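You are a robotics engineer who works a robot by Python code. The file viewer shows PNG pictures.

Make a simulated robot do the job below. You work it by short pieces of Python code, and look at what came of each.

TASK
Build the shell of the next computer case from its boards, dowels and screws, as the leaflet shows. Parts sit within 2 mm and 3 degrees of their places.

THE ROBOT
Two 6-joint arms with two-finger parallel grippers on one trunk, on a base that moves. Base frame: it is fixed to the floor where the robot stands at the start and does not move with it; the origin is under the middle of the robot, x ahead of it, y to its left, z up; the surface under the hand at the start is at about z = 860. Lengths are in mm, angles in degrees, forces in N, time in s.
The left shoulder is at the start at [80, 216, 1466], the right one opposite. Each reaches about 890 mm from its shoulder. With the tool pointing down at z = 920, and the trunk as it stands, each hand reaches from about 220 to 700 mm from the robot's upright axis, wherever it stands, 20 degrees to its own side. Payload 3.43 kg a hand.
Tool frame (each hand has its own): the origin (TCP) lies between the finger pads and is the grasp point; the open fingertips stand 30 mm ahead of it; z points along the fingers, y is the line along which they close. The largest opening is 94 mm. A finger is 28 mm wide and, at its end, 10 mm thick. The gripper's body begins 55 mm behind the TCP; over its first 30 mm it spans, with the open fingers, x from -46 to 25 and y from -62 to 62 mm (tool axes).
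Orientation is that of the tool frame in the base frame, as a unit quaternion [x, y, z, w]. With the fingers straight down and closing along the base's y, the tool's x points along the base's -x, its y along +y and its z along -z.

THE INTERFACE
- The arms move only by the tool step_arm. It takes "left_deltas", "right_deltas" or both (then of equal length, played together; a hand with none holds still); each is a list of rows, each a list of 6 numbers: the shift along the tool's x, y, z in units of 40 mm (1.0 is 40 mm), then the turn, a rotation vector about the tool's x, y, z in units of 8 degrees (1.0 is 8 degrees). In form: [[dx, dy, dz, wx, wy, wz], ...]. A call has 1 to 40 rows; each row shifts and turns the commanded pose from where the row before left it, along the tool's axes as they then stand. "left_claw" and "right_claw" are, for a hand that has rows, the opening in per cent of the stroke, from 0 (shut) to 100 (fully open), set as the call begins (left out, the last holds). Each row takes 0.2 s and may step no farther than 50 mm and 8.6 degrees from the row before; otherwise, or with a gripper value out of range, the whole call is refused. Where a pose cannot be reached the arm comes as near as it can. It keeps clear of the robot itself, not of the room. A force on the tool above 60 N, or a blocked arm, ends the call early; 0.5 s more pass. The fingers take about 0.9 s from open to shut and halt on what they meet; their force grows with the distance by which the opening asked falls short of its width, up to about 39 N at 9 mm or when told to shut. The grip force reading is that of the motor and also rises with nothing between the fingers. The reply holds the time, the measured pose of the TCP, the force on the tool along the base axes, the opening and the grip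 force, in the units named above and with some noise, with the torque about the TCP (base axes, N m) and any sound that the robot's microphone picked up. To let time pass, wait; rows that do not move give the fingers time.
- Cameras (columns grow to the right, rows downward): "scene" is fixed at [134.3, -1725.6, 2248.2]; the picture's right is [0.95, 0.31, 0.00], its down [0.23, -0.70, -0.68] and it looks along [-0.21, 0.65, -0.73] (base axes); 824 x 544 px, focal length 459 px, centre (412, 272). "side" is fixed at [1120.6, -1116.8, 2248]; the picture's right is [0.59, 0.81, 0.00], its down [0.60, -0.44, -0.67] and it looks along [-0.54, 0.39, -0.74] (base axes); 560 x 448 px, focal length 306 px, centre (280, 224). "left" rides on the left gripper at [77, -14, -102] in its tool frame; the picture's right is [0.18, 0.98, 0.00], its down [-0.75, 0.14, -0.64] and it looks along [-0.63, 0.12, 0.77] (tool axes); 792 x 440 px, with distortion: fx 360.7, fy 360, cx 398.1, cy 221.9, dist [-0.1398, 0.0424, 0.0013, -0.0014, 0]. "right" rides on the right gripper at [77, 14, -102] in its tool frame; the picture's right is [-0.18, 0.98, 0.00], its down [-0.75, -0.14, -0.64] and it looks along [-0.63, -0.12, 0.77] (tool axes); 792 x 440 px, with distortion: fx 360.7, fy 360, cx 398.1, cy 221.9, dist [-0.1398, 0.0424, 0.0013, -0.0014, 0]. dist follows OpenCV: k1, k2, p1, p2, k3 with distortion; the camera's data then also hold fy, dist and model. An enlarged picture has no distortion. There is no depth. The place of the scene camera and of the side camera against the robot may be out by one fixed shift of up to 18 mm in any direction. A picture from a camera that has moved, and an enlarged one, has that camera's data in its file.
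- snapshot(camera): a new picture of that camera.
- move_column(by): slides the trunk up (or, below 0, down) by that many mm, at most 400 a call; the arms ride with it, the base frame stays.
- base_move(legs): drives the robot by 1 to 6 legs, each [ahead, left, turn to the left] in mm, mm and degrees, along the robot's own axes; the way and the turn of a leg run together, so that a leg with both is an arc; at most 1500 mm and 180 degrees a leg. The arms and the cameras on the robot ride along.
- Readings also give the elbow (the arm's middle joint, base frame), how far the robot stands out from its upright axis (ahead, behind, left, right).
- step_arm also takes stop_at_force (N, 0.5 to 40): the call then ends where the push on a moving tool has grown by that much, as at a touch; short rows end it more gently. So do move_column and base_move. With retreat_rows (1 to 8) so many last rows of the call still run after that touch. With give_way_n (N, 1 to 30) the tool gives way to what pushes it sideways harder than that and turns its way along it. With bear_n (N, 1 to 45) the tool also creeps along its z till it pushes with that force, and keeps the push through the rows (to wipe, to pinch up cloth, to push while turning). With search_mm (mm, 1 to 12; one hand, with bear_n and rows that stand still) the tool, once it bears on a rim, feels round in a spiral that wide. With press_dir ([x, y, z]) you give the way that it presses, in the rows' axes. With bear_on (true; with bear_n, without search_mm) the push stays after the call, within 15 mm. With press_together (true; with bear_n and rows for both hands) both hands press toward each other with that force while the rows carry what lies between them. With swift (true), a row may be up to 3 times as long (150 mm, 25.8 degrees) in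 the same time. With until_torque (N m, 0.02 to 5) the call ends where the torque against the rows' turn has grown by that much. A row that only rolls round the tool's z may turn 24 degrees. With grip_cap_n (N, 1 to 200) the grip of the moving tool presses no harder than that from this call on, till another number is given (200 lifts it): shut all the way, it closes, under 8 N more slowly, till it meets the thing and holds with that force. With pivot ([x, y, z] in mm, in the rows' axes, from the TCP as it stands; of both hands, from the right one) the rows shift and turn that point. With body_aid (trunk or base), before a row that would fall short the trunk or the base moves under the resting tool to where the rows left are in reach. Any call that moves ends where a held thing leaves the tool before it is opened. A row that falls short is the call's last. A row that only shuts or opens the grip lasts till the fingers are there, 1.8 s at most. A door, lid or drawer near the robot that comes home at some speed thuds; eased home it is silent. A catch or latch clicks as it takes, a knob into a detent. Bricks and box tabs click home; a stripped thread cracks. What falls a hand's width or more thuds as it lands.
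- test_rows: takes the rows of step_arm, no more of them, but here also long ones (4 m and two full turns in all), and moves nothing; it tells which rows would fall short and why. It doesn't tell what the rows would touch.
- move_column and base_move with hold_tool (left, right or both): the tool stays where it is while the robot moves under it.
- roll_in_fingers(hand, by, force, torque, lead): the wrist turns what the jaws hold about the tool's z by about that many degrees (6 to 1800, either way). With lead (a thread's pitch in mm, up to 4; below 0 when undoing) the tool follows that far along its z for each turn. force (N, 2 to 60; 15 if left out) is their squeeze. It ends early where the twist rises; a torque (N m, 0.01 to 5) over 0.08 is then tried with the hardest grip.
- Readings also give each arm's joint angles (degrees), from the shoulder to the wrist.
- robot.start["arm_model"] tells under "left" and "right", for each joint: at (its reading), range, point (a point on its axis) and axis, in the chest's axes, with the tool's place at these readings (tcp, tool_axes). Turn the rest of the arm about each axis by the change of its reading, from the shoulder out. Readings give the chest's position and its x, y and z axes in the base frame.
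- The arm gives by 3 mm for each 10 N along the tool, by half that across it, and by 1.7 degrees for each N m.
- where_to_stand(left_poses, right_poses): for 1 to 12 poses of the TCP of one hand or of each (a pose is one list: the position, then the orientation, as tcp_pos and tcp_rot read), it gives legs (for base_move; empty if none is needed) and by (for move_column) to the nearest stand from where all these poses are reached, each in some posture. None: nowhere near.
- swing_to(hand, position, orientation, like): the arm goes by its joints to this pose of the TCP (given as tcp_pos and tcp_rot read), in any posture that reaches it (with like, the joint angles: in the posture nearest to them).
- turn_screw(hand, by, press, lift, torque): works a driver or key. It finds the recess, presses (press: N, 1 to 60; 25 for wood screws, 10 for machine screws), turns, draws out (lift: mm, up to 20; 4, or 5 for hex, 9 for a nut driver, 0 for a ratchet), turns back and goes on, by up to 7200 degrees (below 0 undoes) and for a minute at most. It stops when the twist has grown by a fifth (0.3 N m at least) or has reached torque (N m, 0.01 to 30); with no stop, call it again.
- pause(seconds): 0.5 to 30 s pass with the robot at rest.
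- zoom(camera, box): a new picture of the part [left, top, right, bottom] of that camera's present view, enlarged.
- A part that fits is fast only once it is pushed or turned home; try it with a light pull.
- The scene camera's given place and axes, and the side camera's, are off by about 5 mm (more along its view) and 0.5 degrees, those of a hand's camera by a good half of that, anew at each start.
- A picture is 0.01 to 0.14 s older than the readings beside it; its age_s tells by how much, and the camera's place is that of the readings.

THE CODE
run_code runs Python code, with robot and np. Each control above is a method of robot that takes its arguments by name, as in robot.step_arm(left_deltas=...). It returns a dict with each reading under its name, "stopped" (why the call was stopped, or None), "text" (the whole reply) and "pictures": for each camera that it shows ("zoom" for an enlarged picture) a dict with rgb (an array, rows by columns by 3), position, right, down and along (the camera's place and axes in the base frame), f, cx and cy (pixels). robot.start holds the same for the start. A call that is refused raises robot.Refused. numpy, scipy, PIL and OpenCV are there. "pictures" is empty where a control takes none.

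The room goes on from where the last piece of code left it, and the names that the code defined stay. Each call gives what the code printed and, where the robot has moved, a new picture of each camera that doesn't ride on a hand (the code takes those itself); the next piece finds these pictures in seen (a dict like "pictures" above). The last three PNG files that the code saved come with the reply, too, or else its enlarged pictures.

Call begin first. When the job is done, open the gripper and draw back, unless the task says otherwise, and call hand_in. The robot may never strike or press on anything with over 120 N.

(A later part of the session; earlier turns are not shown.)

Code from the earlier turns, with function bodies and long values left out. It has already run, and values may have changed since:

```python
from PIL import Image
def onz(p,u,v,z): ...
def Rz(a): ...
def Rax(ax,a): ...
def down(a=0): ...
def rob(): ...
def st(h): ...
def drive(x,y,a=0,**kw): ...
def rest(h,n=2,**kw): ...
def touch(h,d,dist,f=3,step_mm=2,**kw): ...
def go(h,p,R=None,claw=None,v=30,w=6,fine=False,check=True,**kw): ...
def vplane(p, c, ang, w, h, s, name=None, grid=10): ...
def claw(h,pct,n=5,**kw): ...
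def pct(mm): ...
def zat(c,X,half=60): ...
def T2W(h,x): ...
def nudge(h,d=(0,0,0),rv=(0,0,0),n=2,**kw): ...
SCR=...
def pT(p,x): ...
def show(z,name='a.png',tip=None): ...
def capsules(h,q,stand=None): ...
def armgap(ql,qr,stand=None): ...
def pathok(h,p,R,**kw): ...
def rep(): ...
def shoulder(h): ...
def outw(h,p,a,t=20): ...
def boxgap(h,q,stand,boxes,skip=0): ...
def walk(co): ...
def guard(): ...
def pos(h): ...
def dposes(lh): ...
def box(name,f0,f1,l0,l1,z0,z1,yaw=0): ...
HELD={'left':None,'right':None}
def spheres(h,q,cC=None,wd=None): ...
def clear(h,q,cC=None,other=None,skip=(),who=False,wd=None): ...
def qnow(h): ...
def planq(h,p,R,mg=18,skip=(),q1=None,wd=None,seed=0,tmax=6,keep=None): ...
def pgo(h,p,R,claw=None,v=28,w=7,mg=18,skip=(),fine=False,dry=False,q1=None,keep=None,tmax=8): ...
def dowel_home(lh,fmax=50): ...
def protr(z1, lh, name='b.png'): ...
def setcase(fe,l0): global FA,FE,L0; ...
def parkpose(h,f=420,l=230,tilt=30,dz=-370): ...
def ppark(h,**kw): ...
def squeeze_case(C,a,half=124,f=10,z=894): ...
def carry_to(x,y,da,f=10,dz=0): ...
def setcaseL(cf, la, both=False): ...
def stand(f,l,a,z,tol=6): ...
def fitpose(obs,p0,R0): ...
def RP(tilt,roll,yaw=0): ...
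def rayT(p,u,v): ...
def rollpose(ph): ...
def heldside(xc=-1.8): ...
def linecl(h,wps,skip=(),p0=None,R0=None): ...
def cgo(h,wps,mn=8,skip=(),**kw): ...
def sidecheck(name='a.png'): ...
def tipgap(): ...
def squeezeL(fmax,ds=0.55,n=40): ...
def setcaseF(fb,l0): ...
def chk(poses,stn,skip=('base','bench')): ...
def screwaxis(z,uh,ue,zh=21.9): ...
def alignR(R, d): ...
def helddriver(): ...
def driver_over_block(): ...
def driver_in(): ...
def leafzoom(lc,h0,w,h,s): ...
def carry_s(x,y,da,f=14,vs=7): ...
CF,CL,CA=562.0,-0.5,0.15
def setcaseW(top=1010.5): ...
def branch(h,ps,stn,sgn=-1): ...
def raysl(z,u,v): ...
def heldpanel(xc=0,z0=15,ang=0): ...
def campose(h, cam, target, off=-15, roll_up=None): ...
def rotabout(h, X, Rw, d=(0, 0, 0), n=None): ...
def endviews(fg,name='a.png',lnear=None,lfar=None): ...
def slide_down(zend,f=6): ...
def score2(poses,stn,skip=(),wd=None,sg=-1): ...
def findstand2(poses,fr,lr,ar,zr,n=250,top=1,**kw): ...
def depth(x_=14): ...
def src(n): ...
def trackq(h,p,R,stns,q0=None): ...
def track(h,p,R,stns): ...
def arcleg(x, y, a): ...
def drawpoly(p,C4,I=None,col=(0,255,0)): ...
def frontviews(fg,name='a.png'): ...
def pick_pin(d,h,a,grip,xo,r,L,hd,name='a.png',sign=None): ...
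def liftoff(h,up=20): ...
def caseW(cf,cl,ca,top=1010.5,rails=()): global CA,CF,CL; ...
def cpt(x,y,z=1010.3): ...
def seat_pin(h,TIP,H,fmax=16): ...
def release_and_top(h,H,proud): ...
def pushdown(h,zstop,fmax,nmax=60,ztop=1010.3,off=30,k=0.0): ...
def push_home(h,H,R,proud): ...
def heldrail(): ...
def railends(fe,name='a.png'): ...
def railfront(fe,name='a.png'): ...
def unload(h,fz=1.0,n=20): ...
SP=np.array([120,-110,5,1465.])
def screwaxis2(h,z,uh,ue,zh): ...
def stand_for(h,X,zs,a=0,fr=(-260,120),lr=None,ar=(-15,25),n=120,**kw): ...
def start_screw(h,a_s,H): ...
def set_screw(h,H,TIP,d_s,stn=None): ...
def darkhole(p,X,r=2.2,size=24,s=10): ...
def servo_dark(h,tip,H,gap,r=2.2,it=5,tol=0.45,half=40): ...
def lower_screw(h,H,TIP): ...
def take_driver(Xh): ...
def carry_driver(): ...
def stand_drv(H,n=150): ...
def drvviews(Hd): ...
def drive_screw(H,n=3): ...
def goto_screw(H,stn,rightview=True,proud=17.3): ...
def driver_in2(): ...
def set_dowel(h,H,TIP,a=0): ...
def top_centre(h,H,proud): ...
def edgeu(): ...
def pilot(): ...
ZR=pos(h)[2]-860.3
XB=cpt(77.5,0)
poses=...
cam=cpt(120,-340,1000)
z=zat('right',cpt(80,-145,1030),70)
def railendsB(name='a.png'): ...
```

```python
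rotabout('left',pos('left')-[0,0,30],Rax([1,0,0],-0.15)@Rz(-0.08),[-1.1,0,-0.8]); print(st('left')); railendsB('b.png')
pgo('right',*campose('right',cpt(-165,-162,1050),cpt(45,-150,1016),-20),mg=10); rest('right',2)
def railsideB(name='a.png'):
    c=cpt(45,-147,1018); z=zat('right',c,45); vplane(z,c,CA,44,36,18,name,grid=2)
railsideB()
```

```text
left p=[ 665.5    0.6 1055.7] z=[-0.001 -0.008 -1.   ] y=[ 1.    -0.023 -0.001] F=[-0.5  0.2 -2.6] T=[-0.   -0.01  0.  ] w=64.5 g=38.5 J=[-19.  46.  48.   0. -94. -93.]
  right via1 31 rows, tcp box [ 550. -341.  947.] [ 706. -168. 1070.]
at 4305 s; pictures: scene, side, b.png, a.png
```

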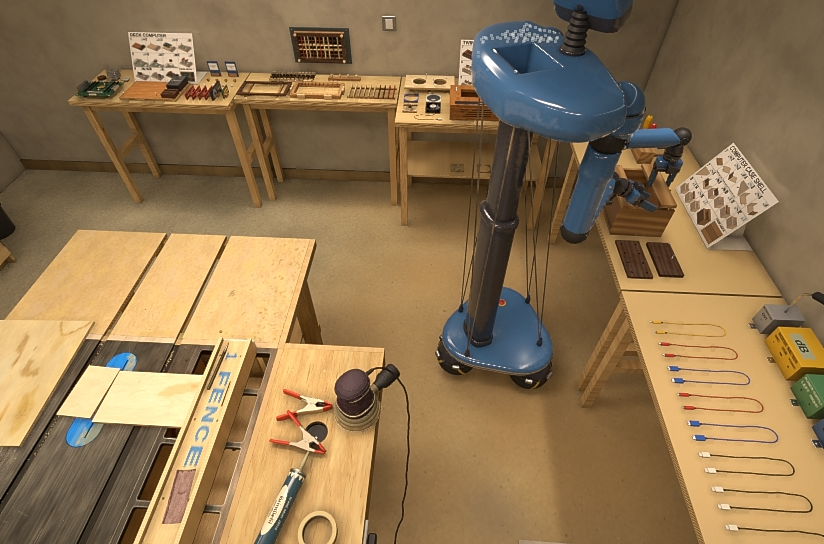

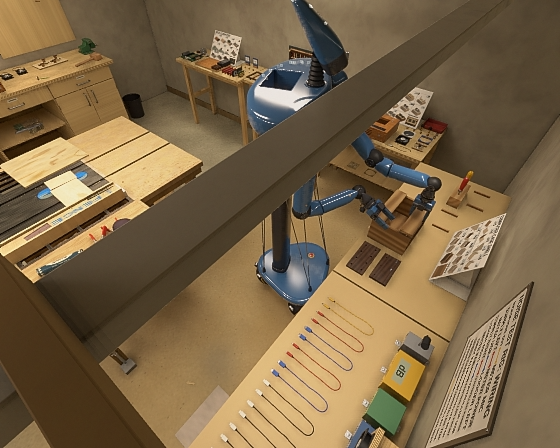

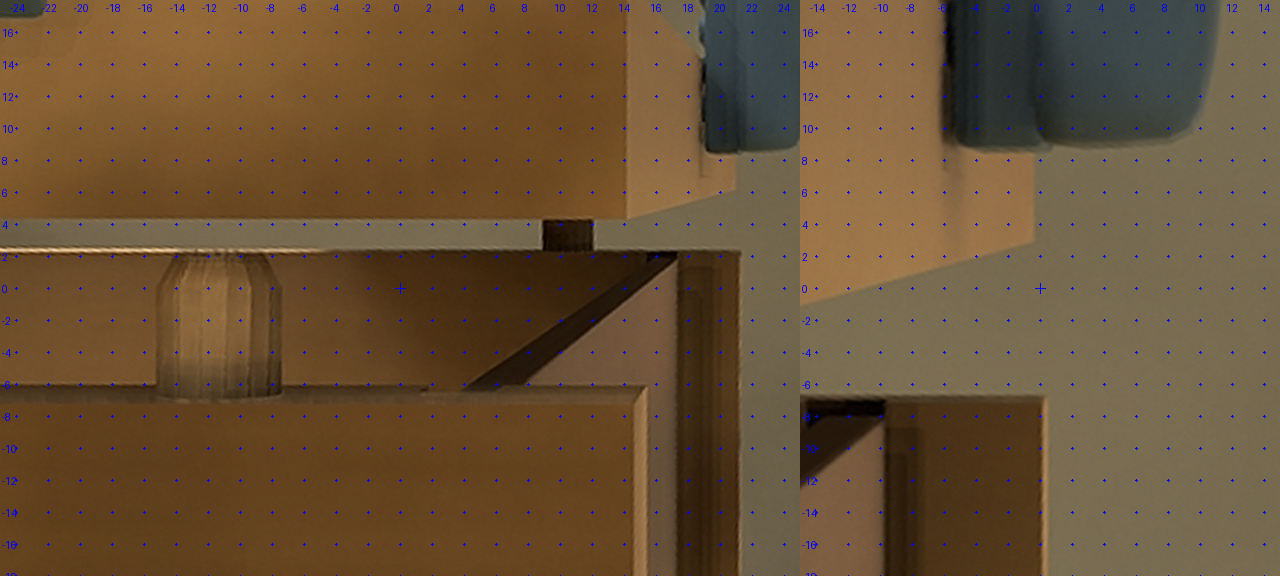

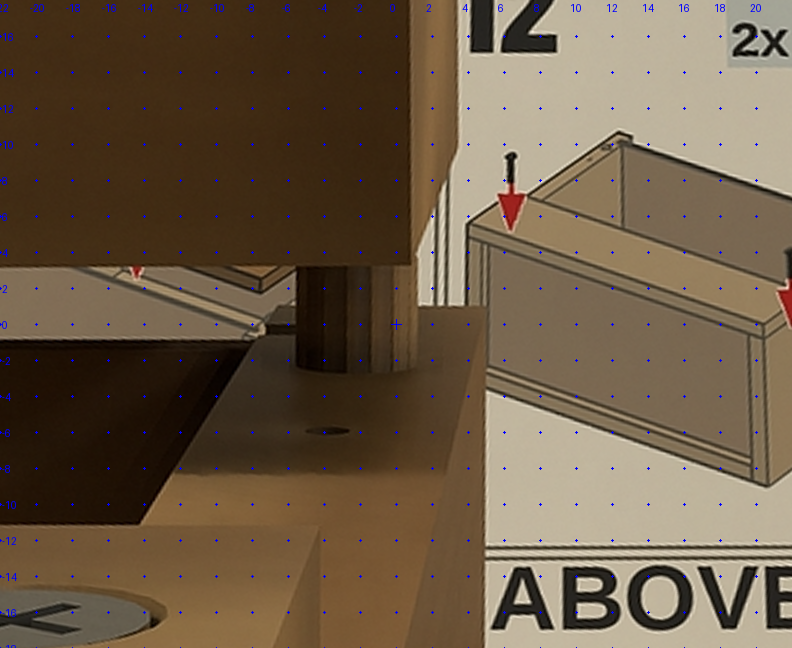

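```python
rotabout('left',pos('left')-[0,0,33],Rax([1,0,0],0.2),[0.5,-2.0,-0.3]); print(st('left')); railsideB()
```

```text
left p=[ 666.    -2.2 1056.8] z=[-0.001 -0.008 -1.   ] y=[ 1.    -0.023 -0.001] F=[-1.1 -0.5 -1.9] T=[-0.03  0.03 -0.04] w=64.5 g=39.4 J=[-19.  46.  48.   0. -94. -92.]
at 4306 s; pictures: scene, side, a.png
```

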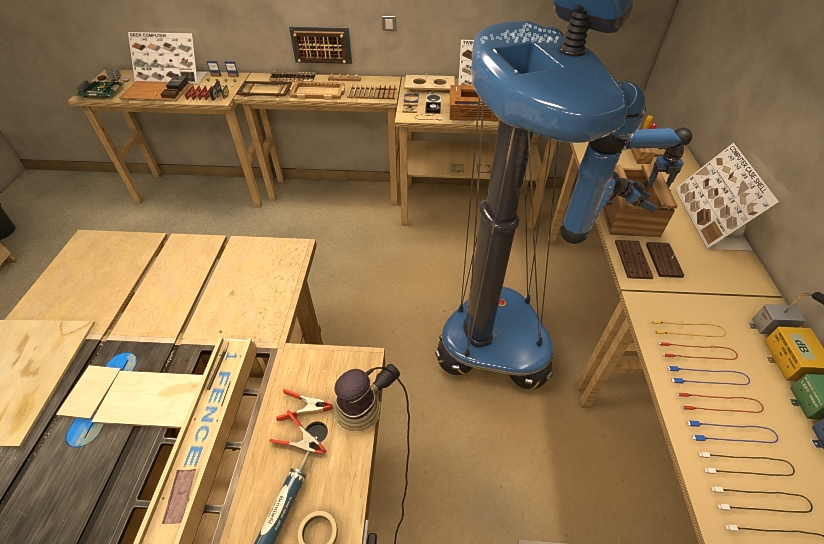

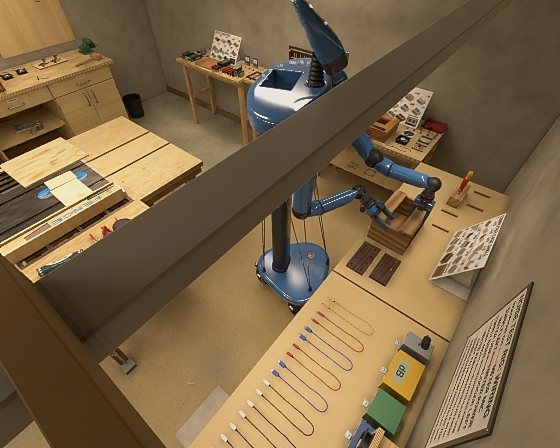

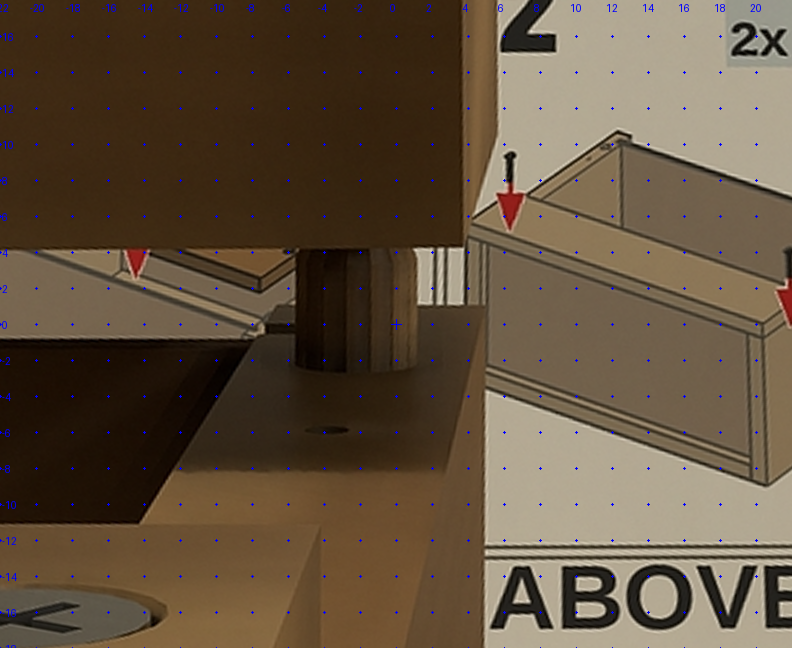

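```python
nudge('left',[0,0.8,-2.0],n=2); railsideB('b.png'); print(st('left'))
r=touch('left',[0,0,-1],7,f=6,step_mm=0.6); rest('left',2); print(st('left')); railsideB()
```

```text
left p=[ 666.    -1.9 1054.4] z=[-0.001 -0.008 -1.   ] y=[ 1.    -0.023 -0.001] F=[ 0.4  0.5 -2.6] T=[-0.01  0.   -0.01] w=64.5 g=38.7 J=[-19.  46.  47.   0. -94. -92.]
  >> stopped in row 11 (left hand): touch
left p=[ 667.    -1.6 1050.1] z=[-0.004 -0.005 -1.   ] y=[ 1.    -0.022 -0.004] F=[-0.6  0.8 -2. ] T=[0.03 0.   0.02] w=64.5 g=38.6 J=[-19.  47.  46.   0. -93. -92.]
at 4309 s; pictures: scene, side, b.png, a.png
```

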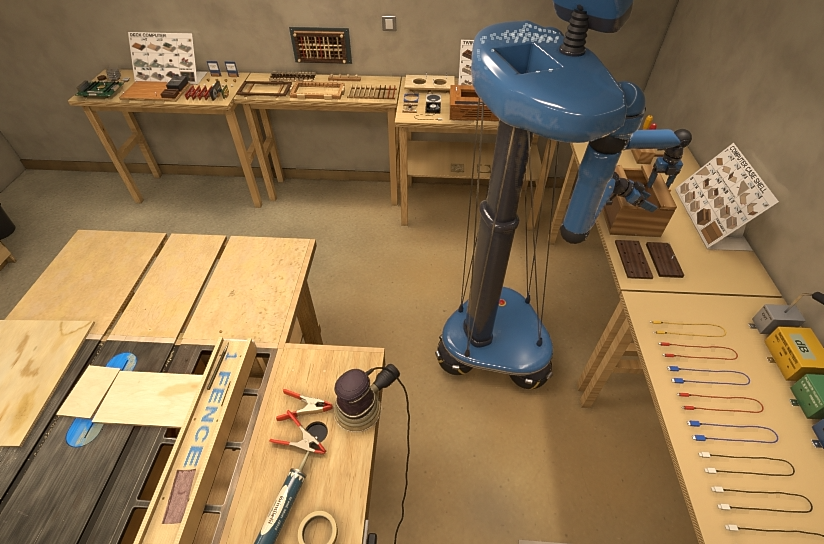

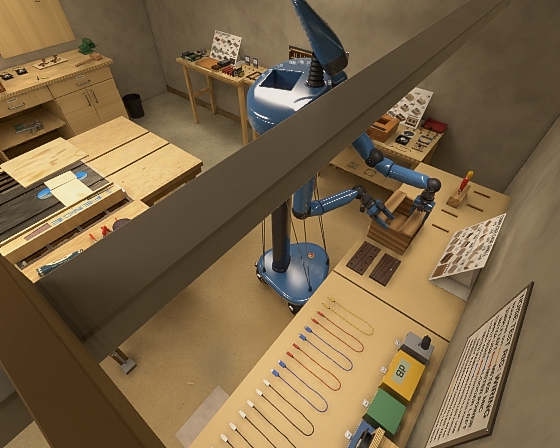

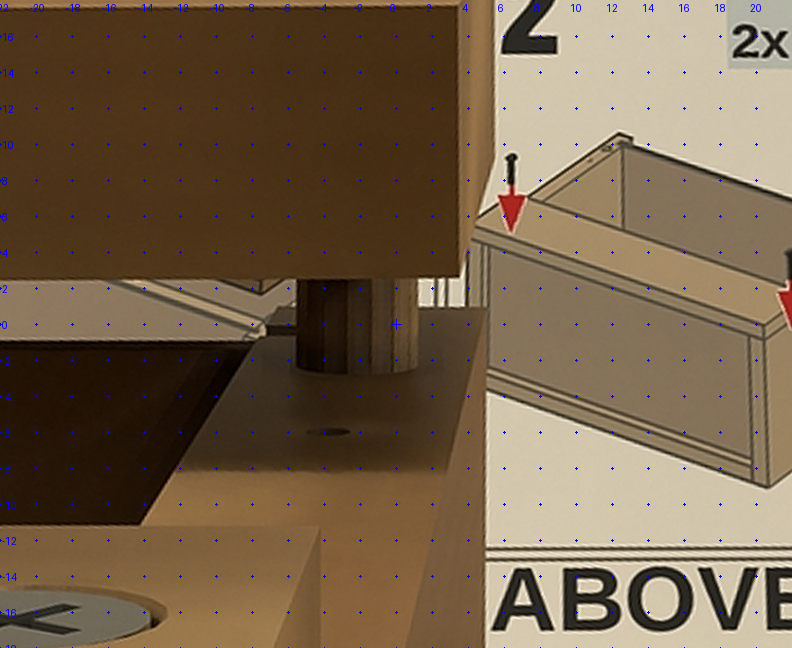

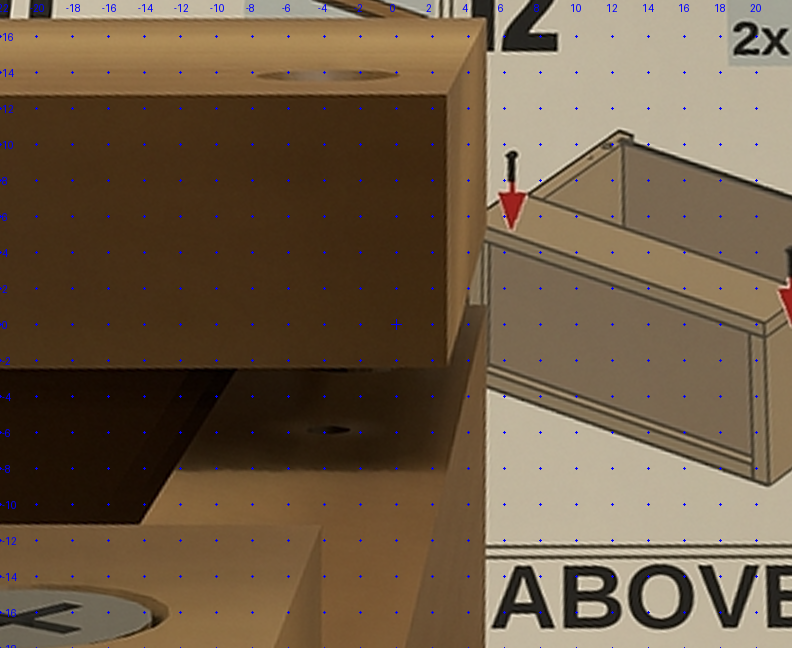

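```python
pgo('right',*campose('right',cpt(120,-340,1020),cpt(100,-150,1016),-18),mg=10); rest('right',2); railendsB(); print(st('left'))
```

```text
right via3 25 rows, tcp box [ 550. -235. 1012.] [ 725. -164. 1116.]
left p=[ 667.1   -1.5 1050.1] z=[-0.004 -0.005 -1.   ] y=[ 1.    -0.022 -0.004] F=[-0.8 -0.4 -2.1] T=[-0.01 -0.01  0.02] w=64.5 g=38.6 J=[-19.  47.  46.   0. -93. -92.]
at 4315 s; pictures: scene, side, a.png
```

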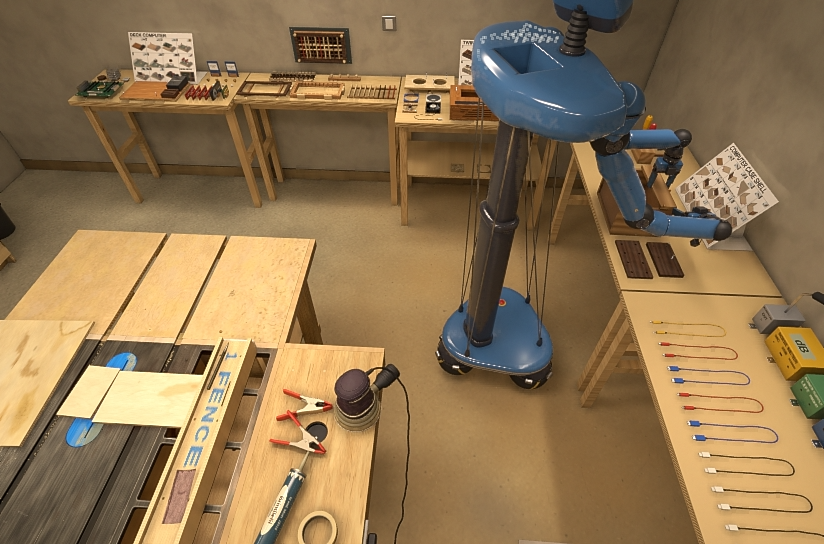

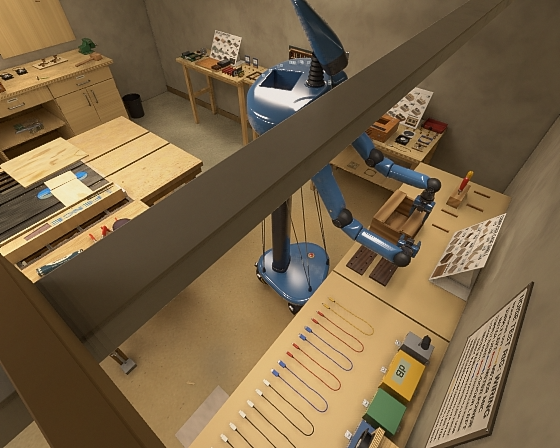

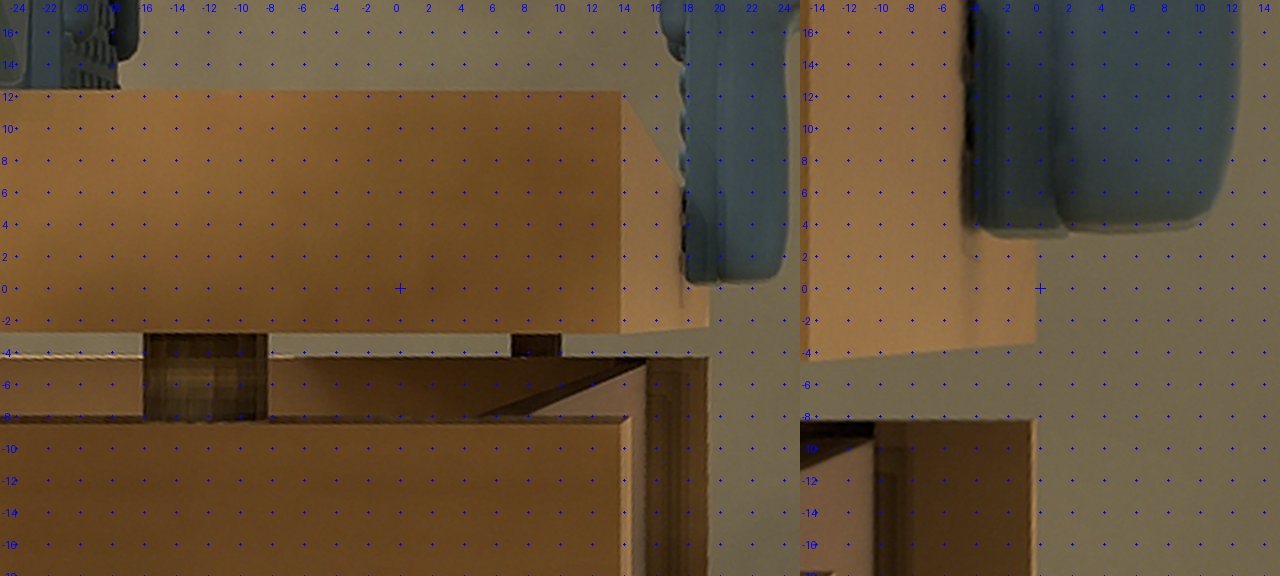

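```python
r=pushdown('left',1042.5,28.5,nmax=32,ztop=1010.3,off=34.3); railendsB()
```

```text
5.5:0 5.5:2 5.3:5 5.0:6 5.7:9 5.7:8 5.3:9 5.2:10 3.5:13 3.2:14 1.8:17 1.8:17 2.0:19 1.6:21 1.5:22 1.2:25 0.9:26 0.9:27 0.7:26 0.7:27 0.5:30
left p=[ 666.9   -1.4 1045.1] z=[ 0.004 -0.002 -1.   ] y=[ 1.    -0.022  0.004] F=[-4.8  1.3 29.5] T=[-0.01  0.25 -0.01] w=64.5 g=38.6 J=[-19.  48.  42.   0. -90. -93.]
at 4326 s; pictures: scene, side, a.png
```

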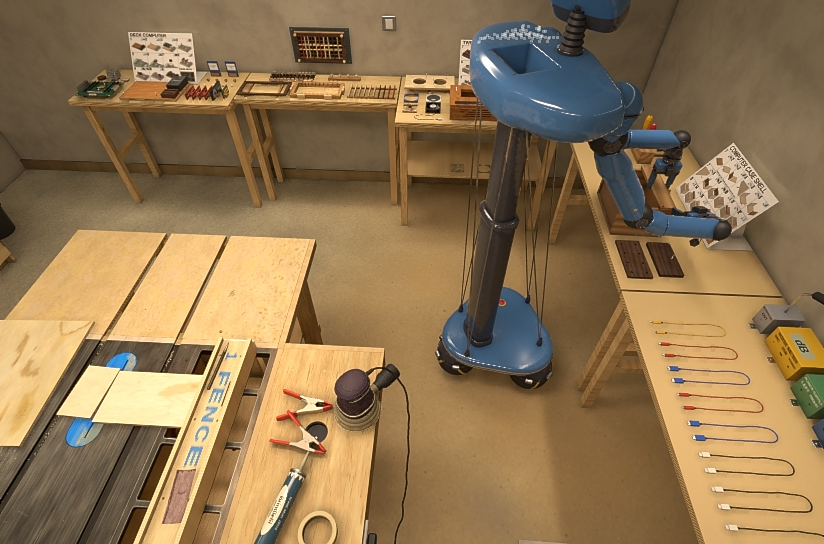

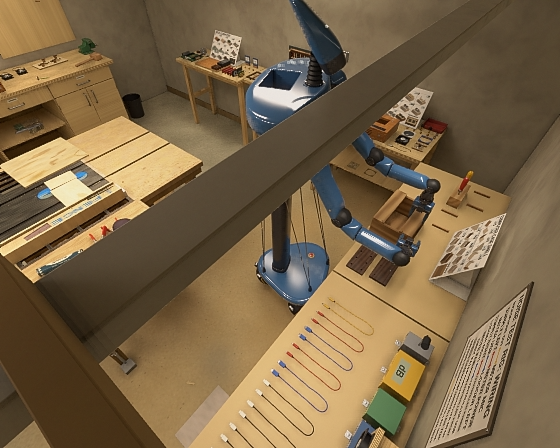

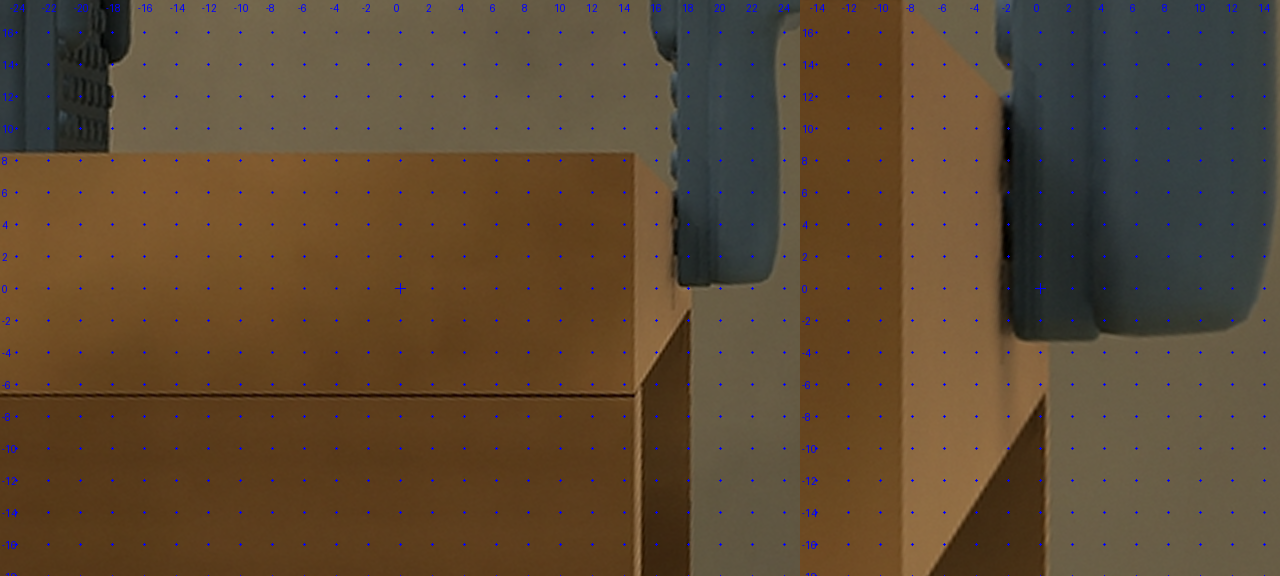

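```python
r=pushdown('left',1042.5,31,nmax=3,ztop=1010.3,off=34.3)
unload('left',fz=3)
claw('left',pct(72),3); claw('left',pct(90),2); HELD['left']=None
go('left',pos('left')+[0,0,45],v=10); railendsB()
caseW(CF,CL,CA,top=1010.5,rails=(-1,1))
```

```text
0.4:30 -0.4:33
left p=[ 666.3   -0.8 1044.2] z=[ 0.006 -0.001 -1.   ] y=[ 1.    -0.022  0.006] F=[-5.5  2.3 32.9] T=[-0.01  0.21 -0.03] w=64.6 g=38.9 J=[-19.  48.  42.   0. -90. -93.]
left p=[ 666.3   -0.8 1044.2] z=[ 0.005 -0.004 -1.   ] y=[ 1.    -0.023  0.005] F=[ 0.6 -2.1  2.6] T=[ 0.12 -0.21  0.04] w=64.5 g=39.6 J=[-19.  46.  46.   0. -92. -92.]
at 4334 s; pictures: scene, side, a.png
```

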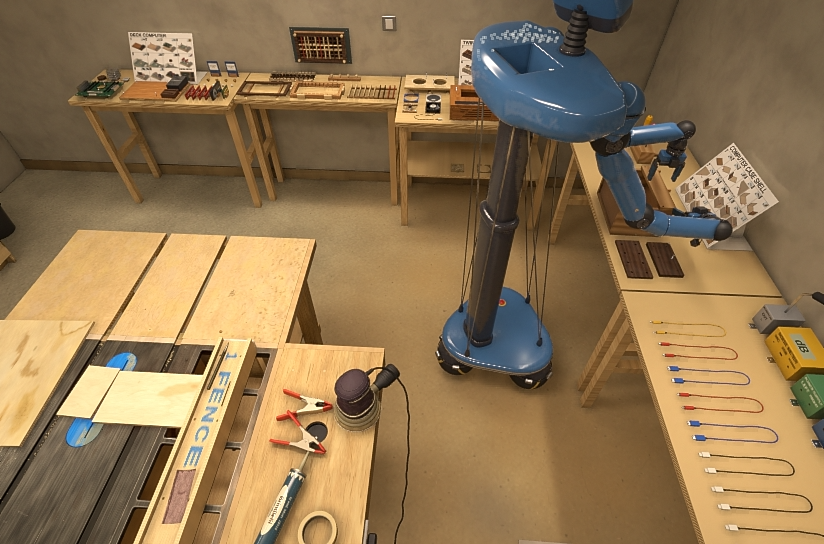

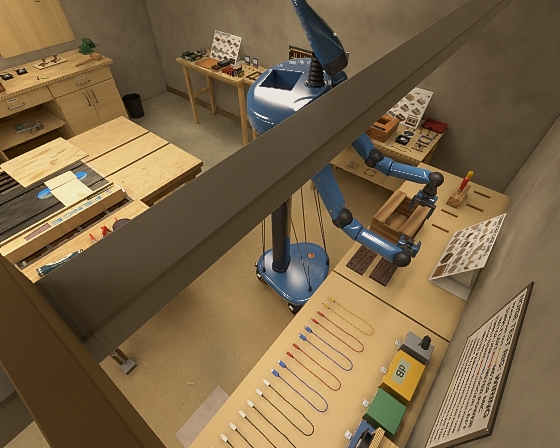

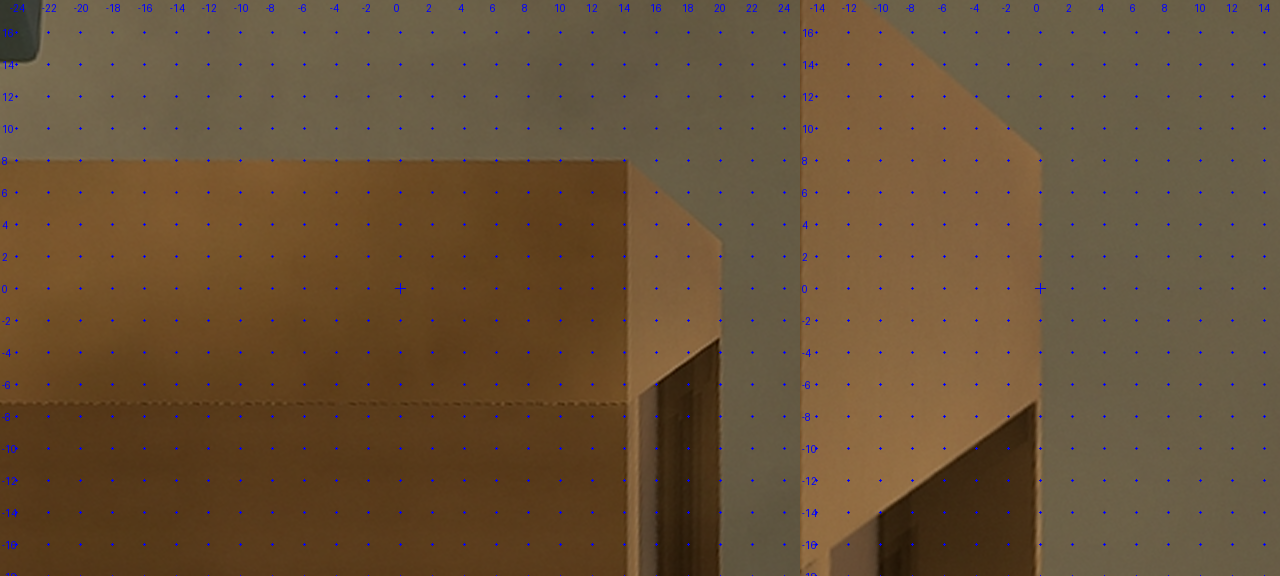

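```python
ppark('left',claw=pct(36)); ppark('right',claw=pct(36)); h='right'
print(pos('left'),pos('right'))
stand(*SP)
TIP,z=pick_pin(SCR[4]+[1.2,0,0],'right',0,7,4,3.85,35,(35,0.5)); print(TIP)
```

```text
[ 376.769  118.398 1127.5  ] [ 534.406 -313.988 1132.1  ]
drive None  [ 116.8 -106.6    4.8]
col None  1466.6
  clearance [(81, 'railB', 14)]
pin seen [ 689.8 -299.   896.2] 3.87
right p=[ 693.7 -298.6  918.8] z=[ 0.008 -0.003 -1.   ] y=[-0.     1.    -0.003] F=[ 0.1 -0.4 -0.3] T=[0.02 0.04 0.  ] w=6.0 g=39.2 J=[  3.  20.  74.  -0. -94.   2.] [ 4.06 -0.31 22.57]
[ 4.056  0.    57.571]
at 4357 s; pictures: scene, side, a.png
```

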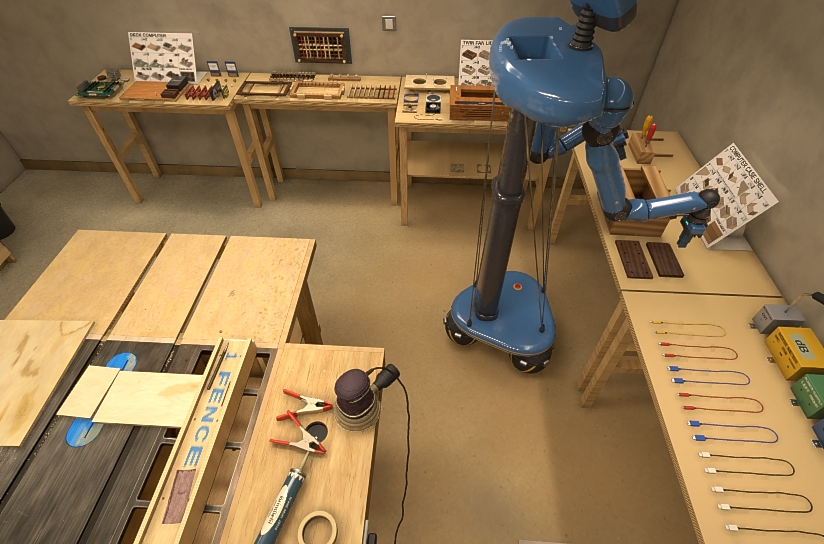

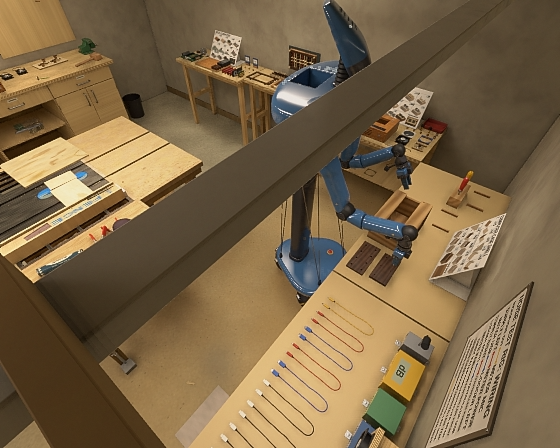

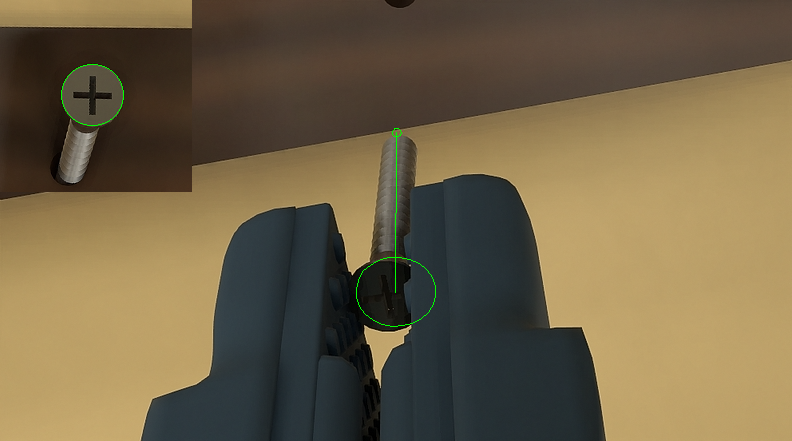

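```python
a_s,d_s=screwaxis2(h,z,(388,297),(399,151),22.6); TIP=a_s+35*d_s
SA2=cpt(58.5,142.5,1025.3); SB2=cpt(58.5,-142.5,1025.3)
def set_screw(h,H,TIP,d_s):
    s_=stand_for(h,H,(85,40))
    pgo(h,*parkpose(h,dz=-330)); stand(*s_)
    R=alignR(down(0),d_s)
    pgo(h,H+[0,0,26]-R@TIP,R,mg=8,fine=True); rest(h,2)
    return lower_screw(h,H,TIP)
dep=set_screw(h,SA2,TIP,d_s)
```

```text
[ 5.31 -0.49 22.6 ] [ 5.35  0.53 53.6 ] [0.001 0.033 0.999]
17.1 [  26.  119.   -8. 1503.]
      ([-31, 52, 46, 0, -98, 23], 176, 'base')
      ([-31, 53, 36, 0, -89, 23], 131, 'base')
col None  1502.0
drive None  [ 26.  119.8  -7.6]
  right joint 19 rows, tcp box [ 411. -159. 1097.] [ 659.  143. 1178.]
   servo [ -1.07  -2.33 -14.95] 2.21
   servo [ 0.22  0.65 -5.01] 2.18
   servo [ 0.41  0.59 -2.03] 2.19
   servo [0.12 0.2  1.24] 2.19
  >> stopped in row 27 (right hand): touch
right p=[ 654.2  140.4 1066.3] z=[ 0.001 -0.034 -0.999] y=[ 0.     0.999 -0.034] F=[0.1 2.7 1.6] T=[ 0.13 -0.01 -0.01] w=6.0 g=38.8 J=[-31.  53.  35.  -2. -89.  24.] depth 16.6
at 4380 s; pictures: scene, side, a.png, c.png
```

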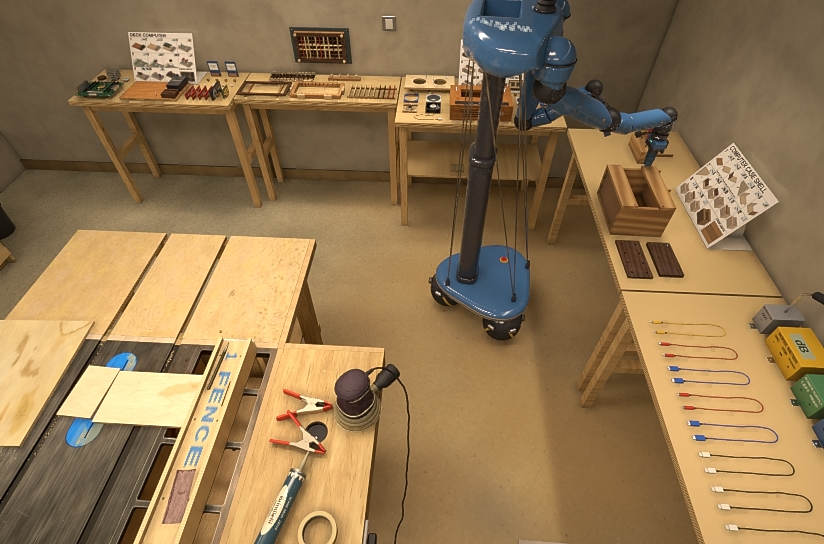

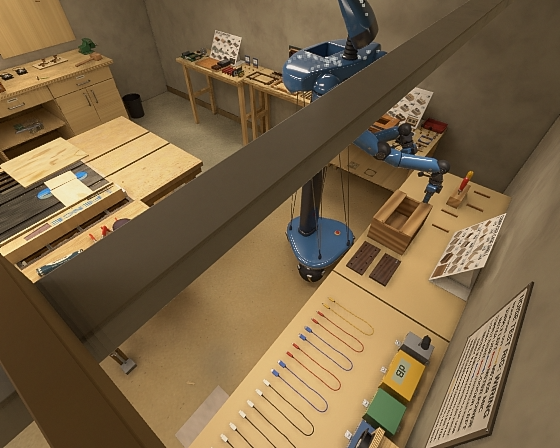

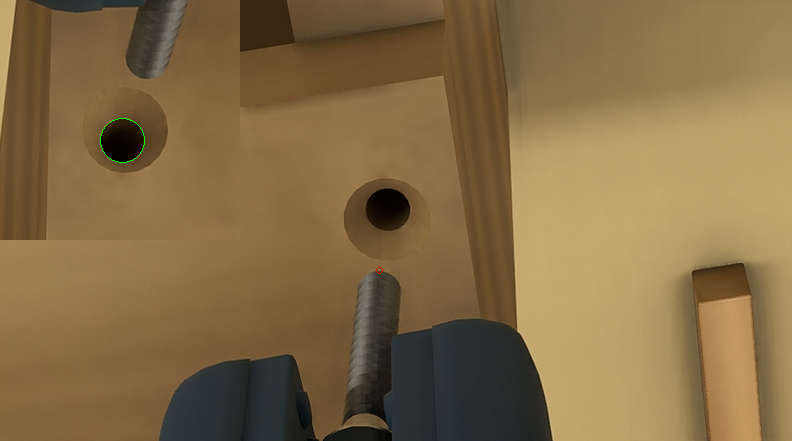

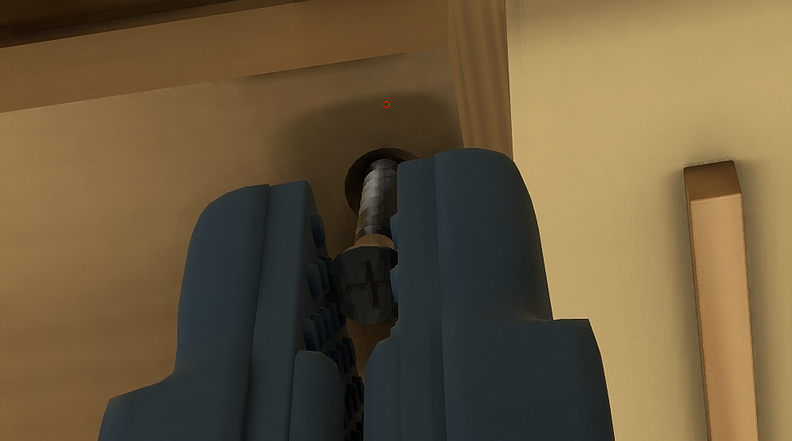

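```python
nudge(h,[0,0.5,0],n=1)
z=start_screw(h,a_s+17*d_s,SA2); box('scrA',SA2[0]-5,SA2[0]+5,SA2[1]-5,SA2[1]+5,1025,1044)
ppark('right',claw=pct(36)); print(pos('right'),pos('left'))
stand(115,-70,5,1470); print(pos('right'),pos('left'))
TIP,z=pick_pin(SCR[3]+[1.2,0,0],'right',90,7,4,3.85,35,(35,0.5)); print(TIP)
```

```text
right p=[ 655.3  139.1 1065.2] z=[ 0.011 -0.037 -0.999] y=[ 0.495  0.869 -0.027] F=[1.  1.4 6.5] T=[ 0.04 -0.06  0.08] w=6.4 g=39.0 J=[-31.  53.  36.  -2. -89.  53.]
  right via3 21 rows, tcp box [ 412. -165. 1078.] [ 689.  138. 1132.]
[ 413.526 -162.758 1134.3  ] [ 476.036  292.384 1129.5  ]
drive None  [108.3 -71.7   5. ]
col None  1471.2
[ 550.237 -265.553 1102.7  ] [ 514.379  190.96  1098.8  ]
  clearance [(24, 'railB', 16)]
pin seen [ 690.5 -229.3  896.2] 4.1
right p=[ 688.9 -226.3  919.2] z=[ 0.004 -0.005 -1.   ] y=[-1.     0.002 -0.004] F=[ 0.  -0.3  0.5] T=[-0.02 -0.01 -0.04] w=6.1 g=38.5 J=[ -2.  21.  72.  -0. -93. -84.] [ 2.88 -1.45 23.02]
[ 2.879  0.    58.019]
at 4411 s; pictures: scene, side, b.png, a.png
```

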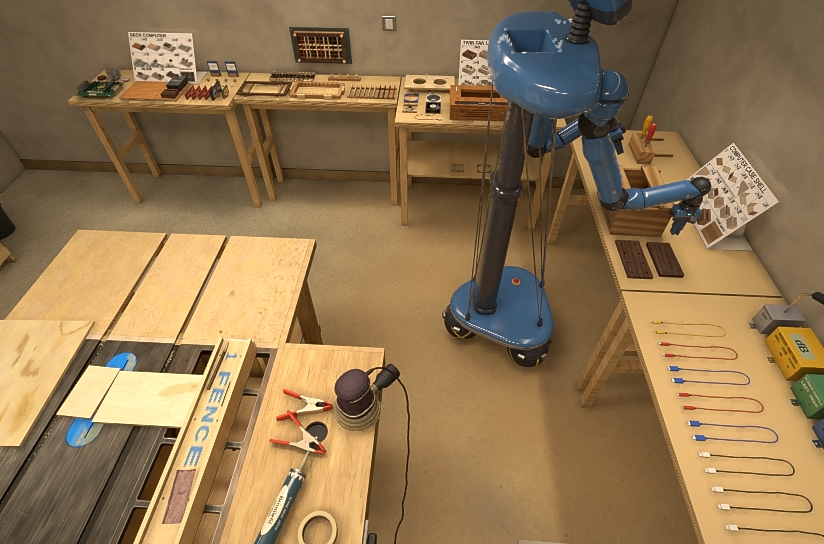

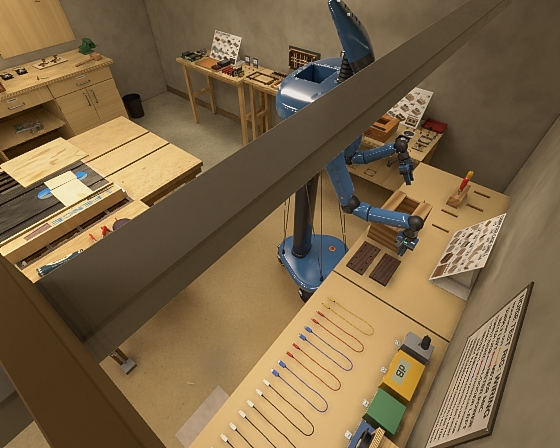

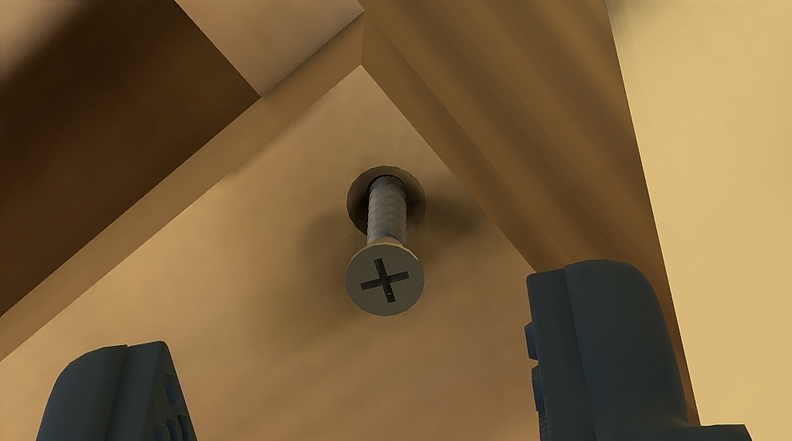

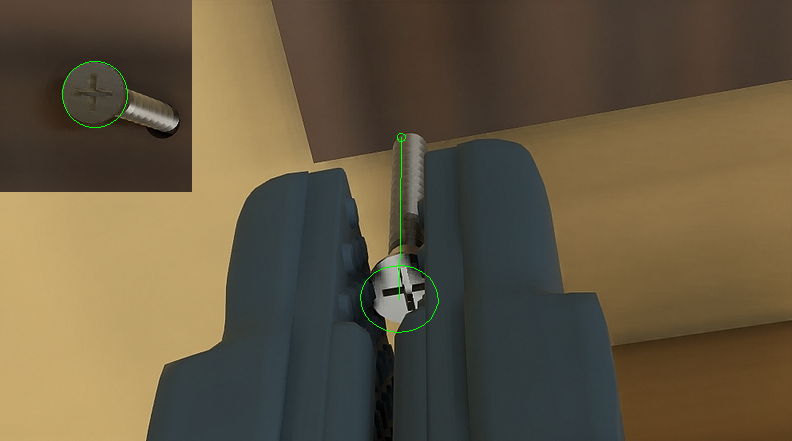

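```python
a_s,d_s=screwaxis2(h,z,(406,289),(410,149),23.0); TIP=a_s+35*d_s
go(h,pos(h)+[0,-50,40],v=12)
dep=set_screw(h,SB2,TIP,d_s)
```

```text
[ 2.03 -0.71 23.  ] [ 1.2  -0.59 54.  ] [-0.027  0.004  1.   ]
17.1 [  65. -243.   -9. 1503.]
      ([-41, 52, 46, 0, -98, 31], 144, 'body')
      ([-41, 53, 36, 0, -89, 31], 117, 'trays')
col None  1498.8
drive None  [  72.1 -237.8   -8.9]
  right joint 21 rows, tcp box [ 449. -522. 1094.] [ 662. -142. 1170.]
   servo [ -1.1   -1.54 -13.19] 2.23
   servo [-0.2  -0.54 -3.28] 2.23
   servo [ 0.69 -0.68 -2.06] 2.2
   servo [ 0.06 -0.23 -0.18] 2.2
  >> stopped in row 15 (right hand): touch
right p=[ 647.7 -146.9 1082.4] z=[-0.029 -0.002 -1.   ] y=[ 0.002  1.    -0.002] F=[-0.8  0.   1. ] T=[-0.02  0.05 -0.02] w=6.1 g=38.3 J=[-39.  51.  44.   1. -96.  31.] depth 0.8
at 4435 s; pictures: scene, side, a.png, c.png
```

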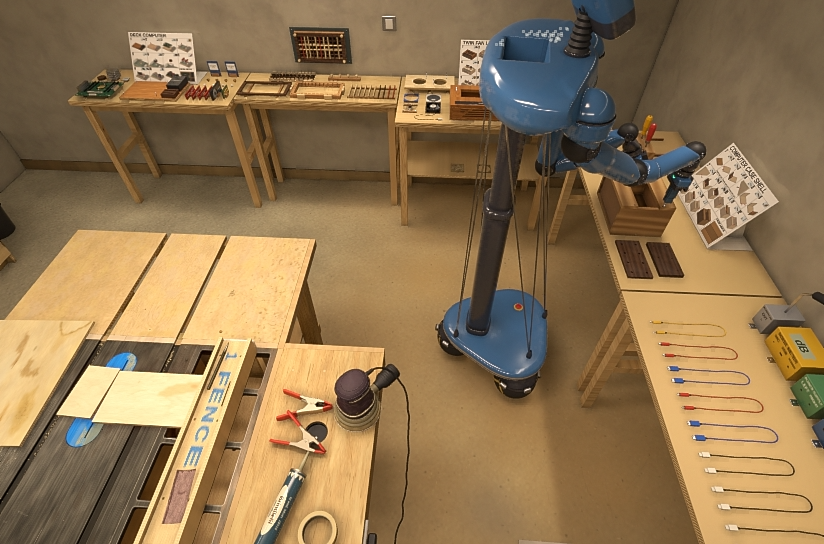

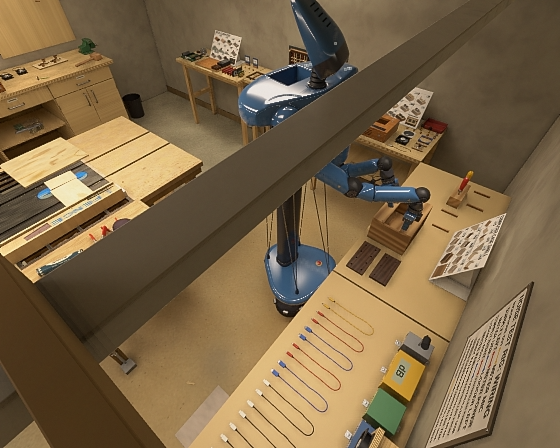

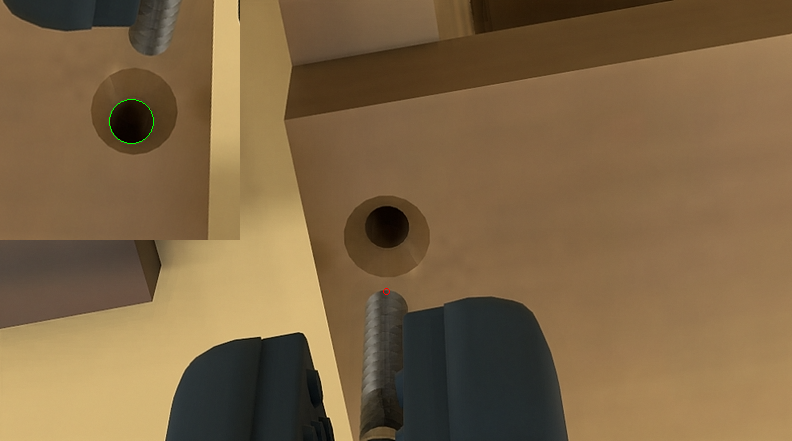

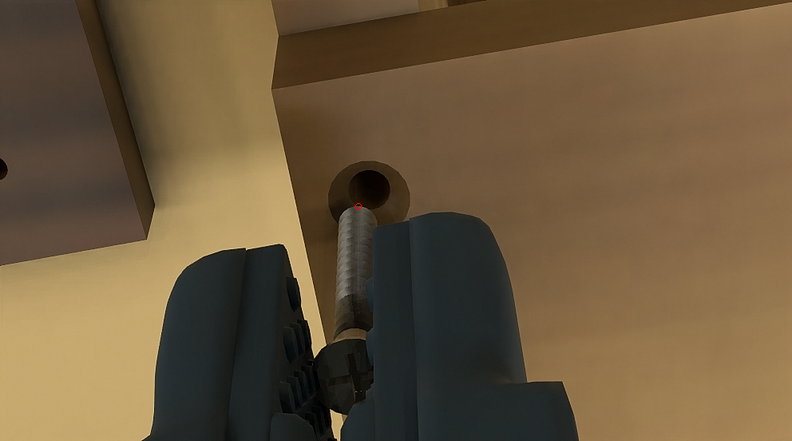

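```python
zz_=zat(h,SB2+[0,0,6],45); Xb=onz(zz_,370,189,1023.1); e=Xb-pT(zz_,TIP); print(Xb,e)
nudge(h,[e[0]*0.9,e[1]*0.9,1.0],n=3); z=zat(h,SB2+[0,0,6],45); show(z,'a.png',TIP)
r=touch(h,[0,0,-1],22,f=4,step_mm=0.8); rest(h,1); dep=SB2[2]-T2W(h,TIP)[2]; print(st(h),'depth',round(dep,1))
z=zat(h,SB2+[0,0,6],45); show(z,'c.png',TIP)
```

```text
[ 643.541 -145.581 1023.1  ] [-1.521  1.586 -0.376]
  >> stopped in row 24 (right hand): touch
right p=[ 644.5 -142.8 1066. ] z=[-0.029 -0.002 -1.   ] y=[ 0.002  1.    -0.002] F=[-0.6  0.9  0.6] T=[ 0.01  0.05 -0.01] w=6.1 g=39.0 J=[-40.  50.  42.   1. -94.  31.] depth 17.2
at 4442 s; pictures: scene, side, a.png, c.png
```

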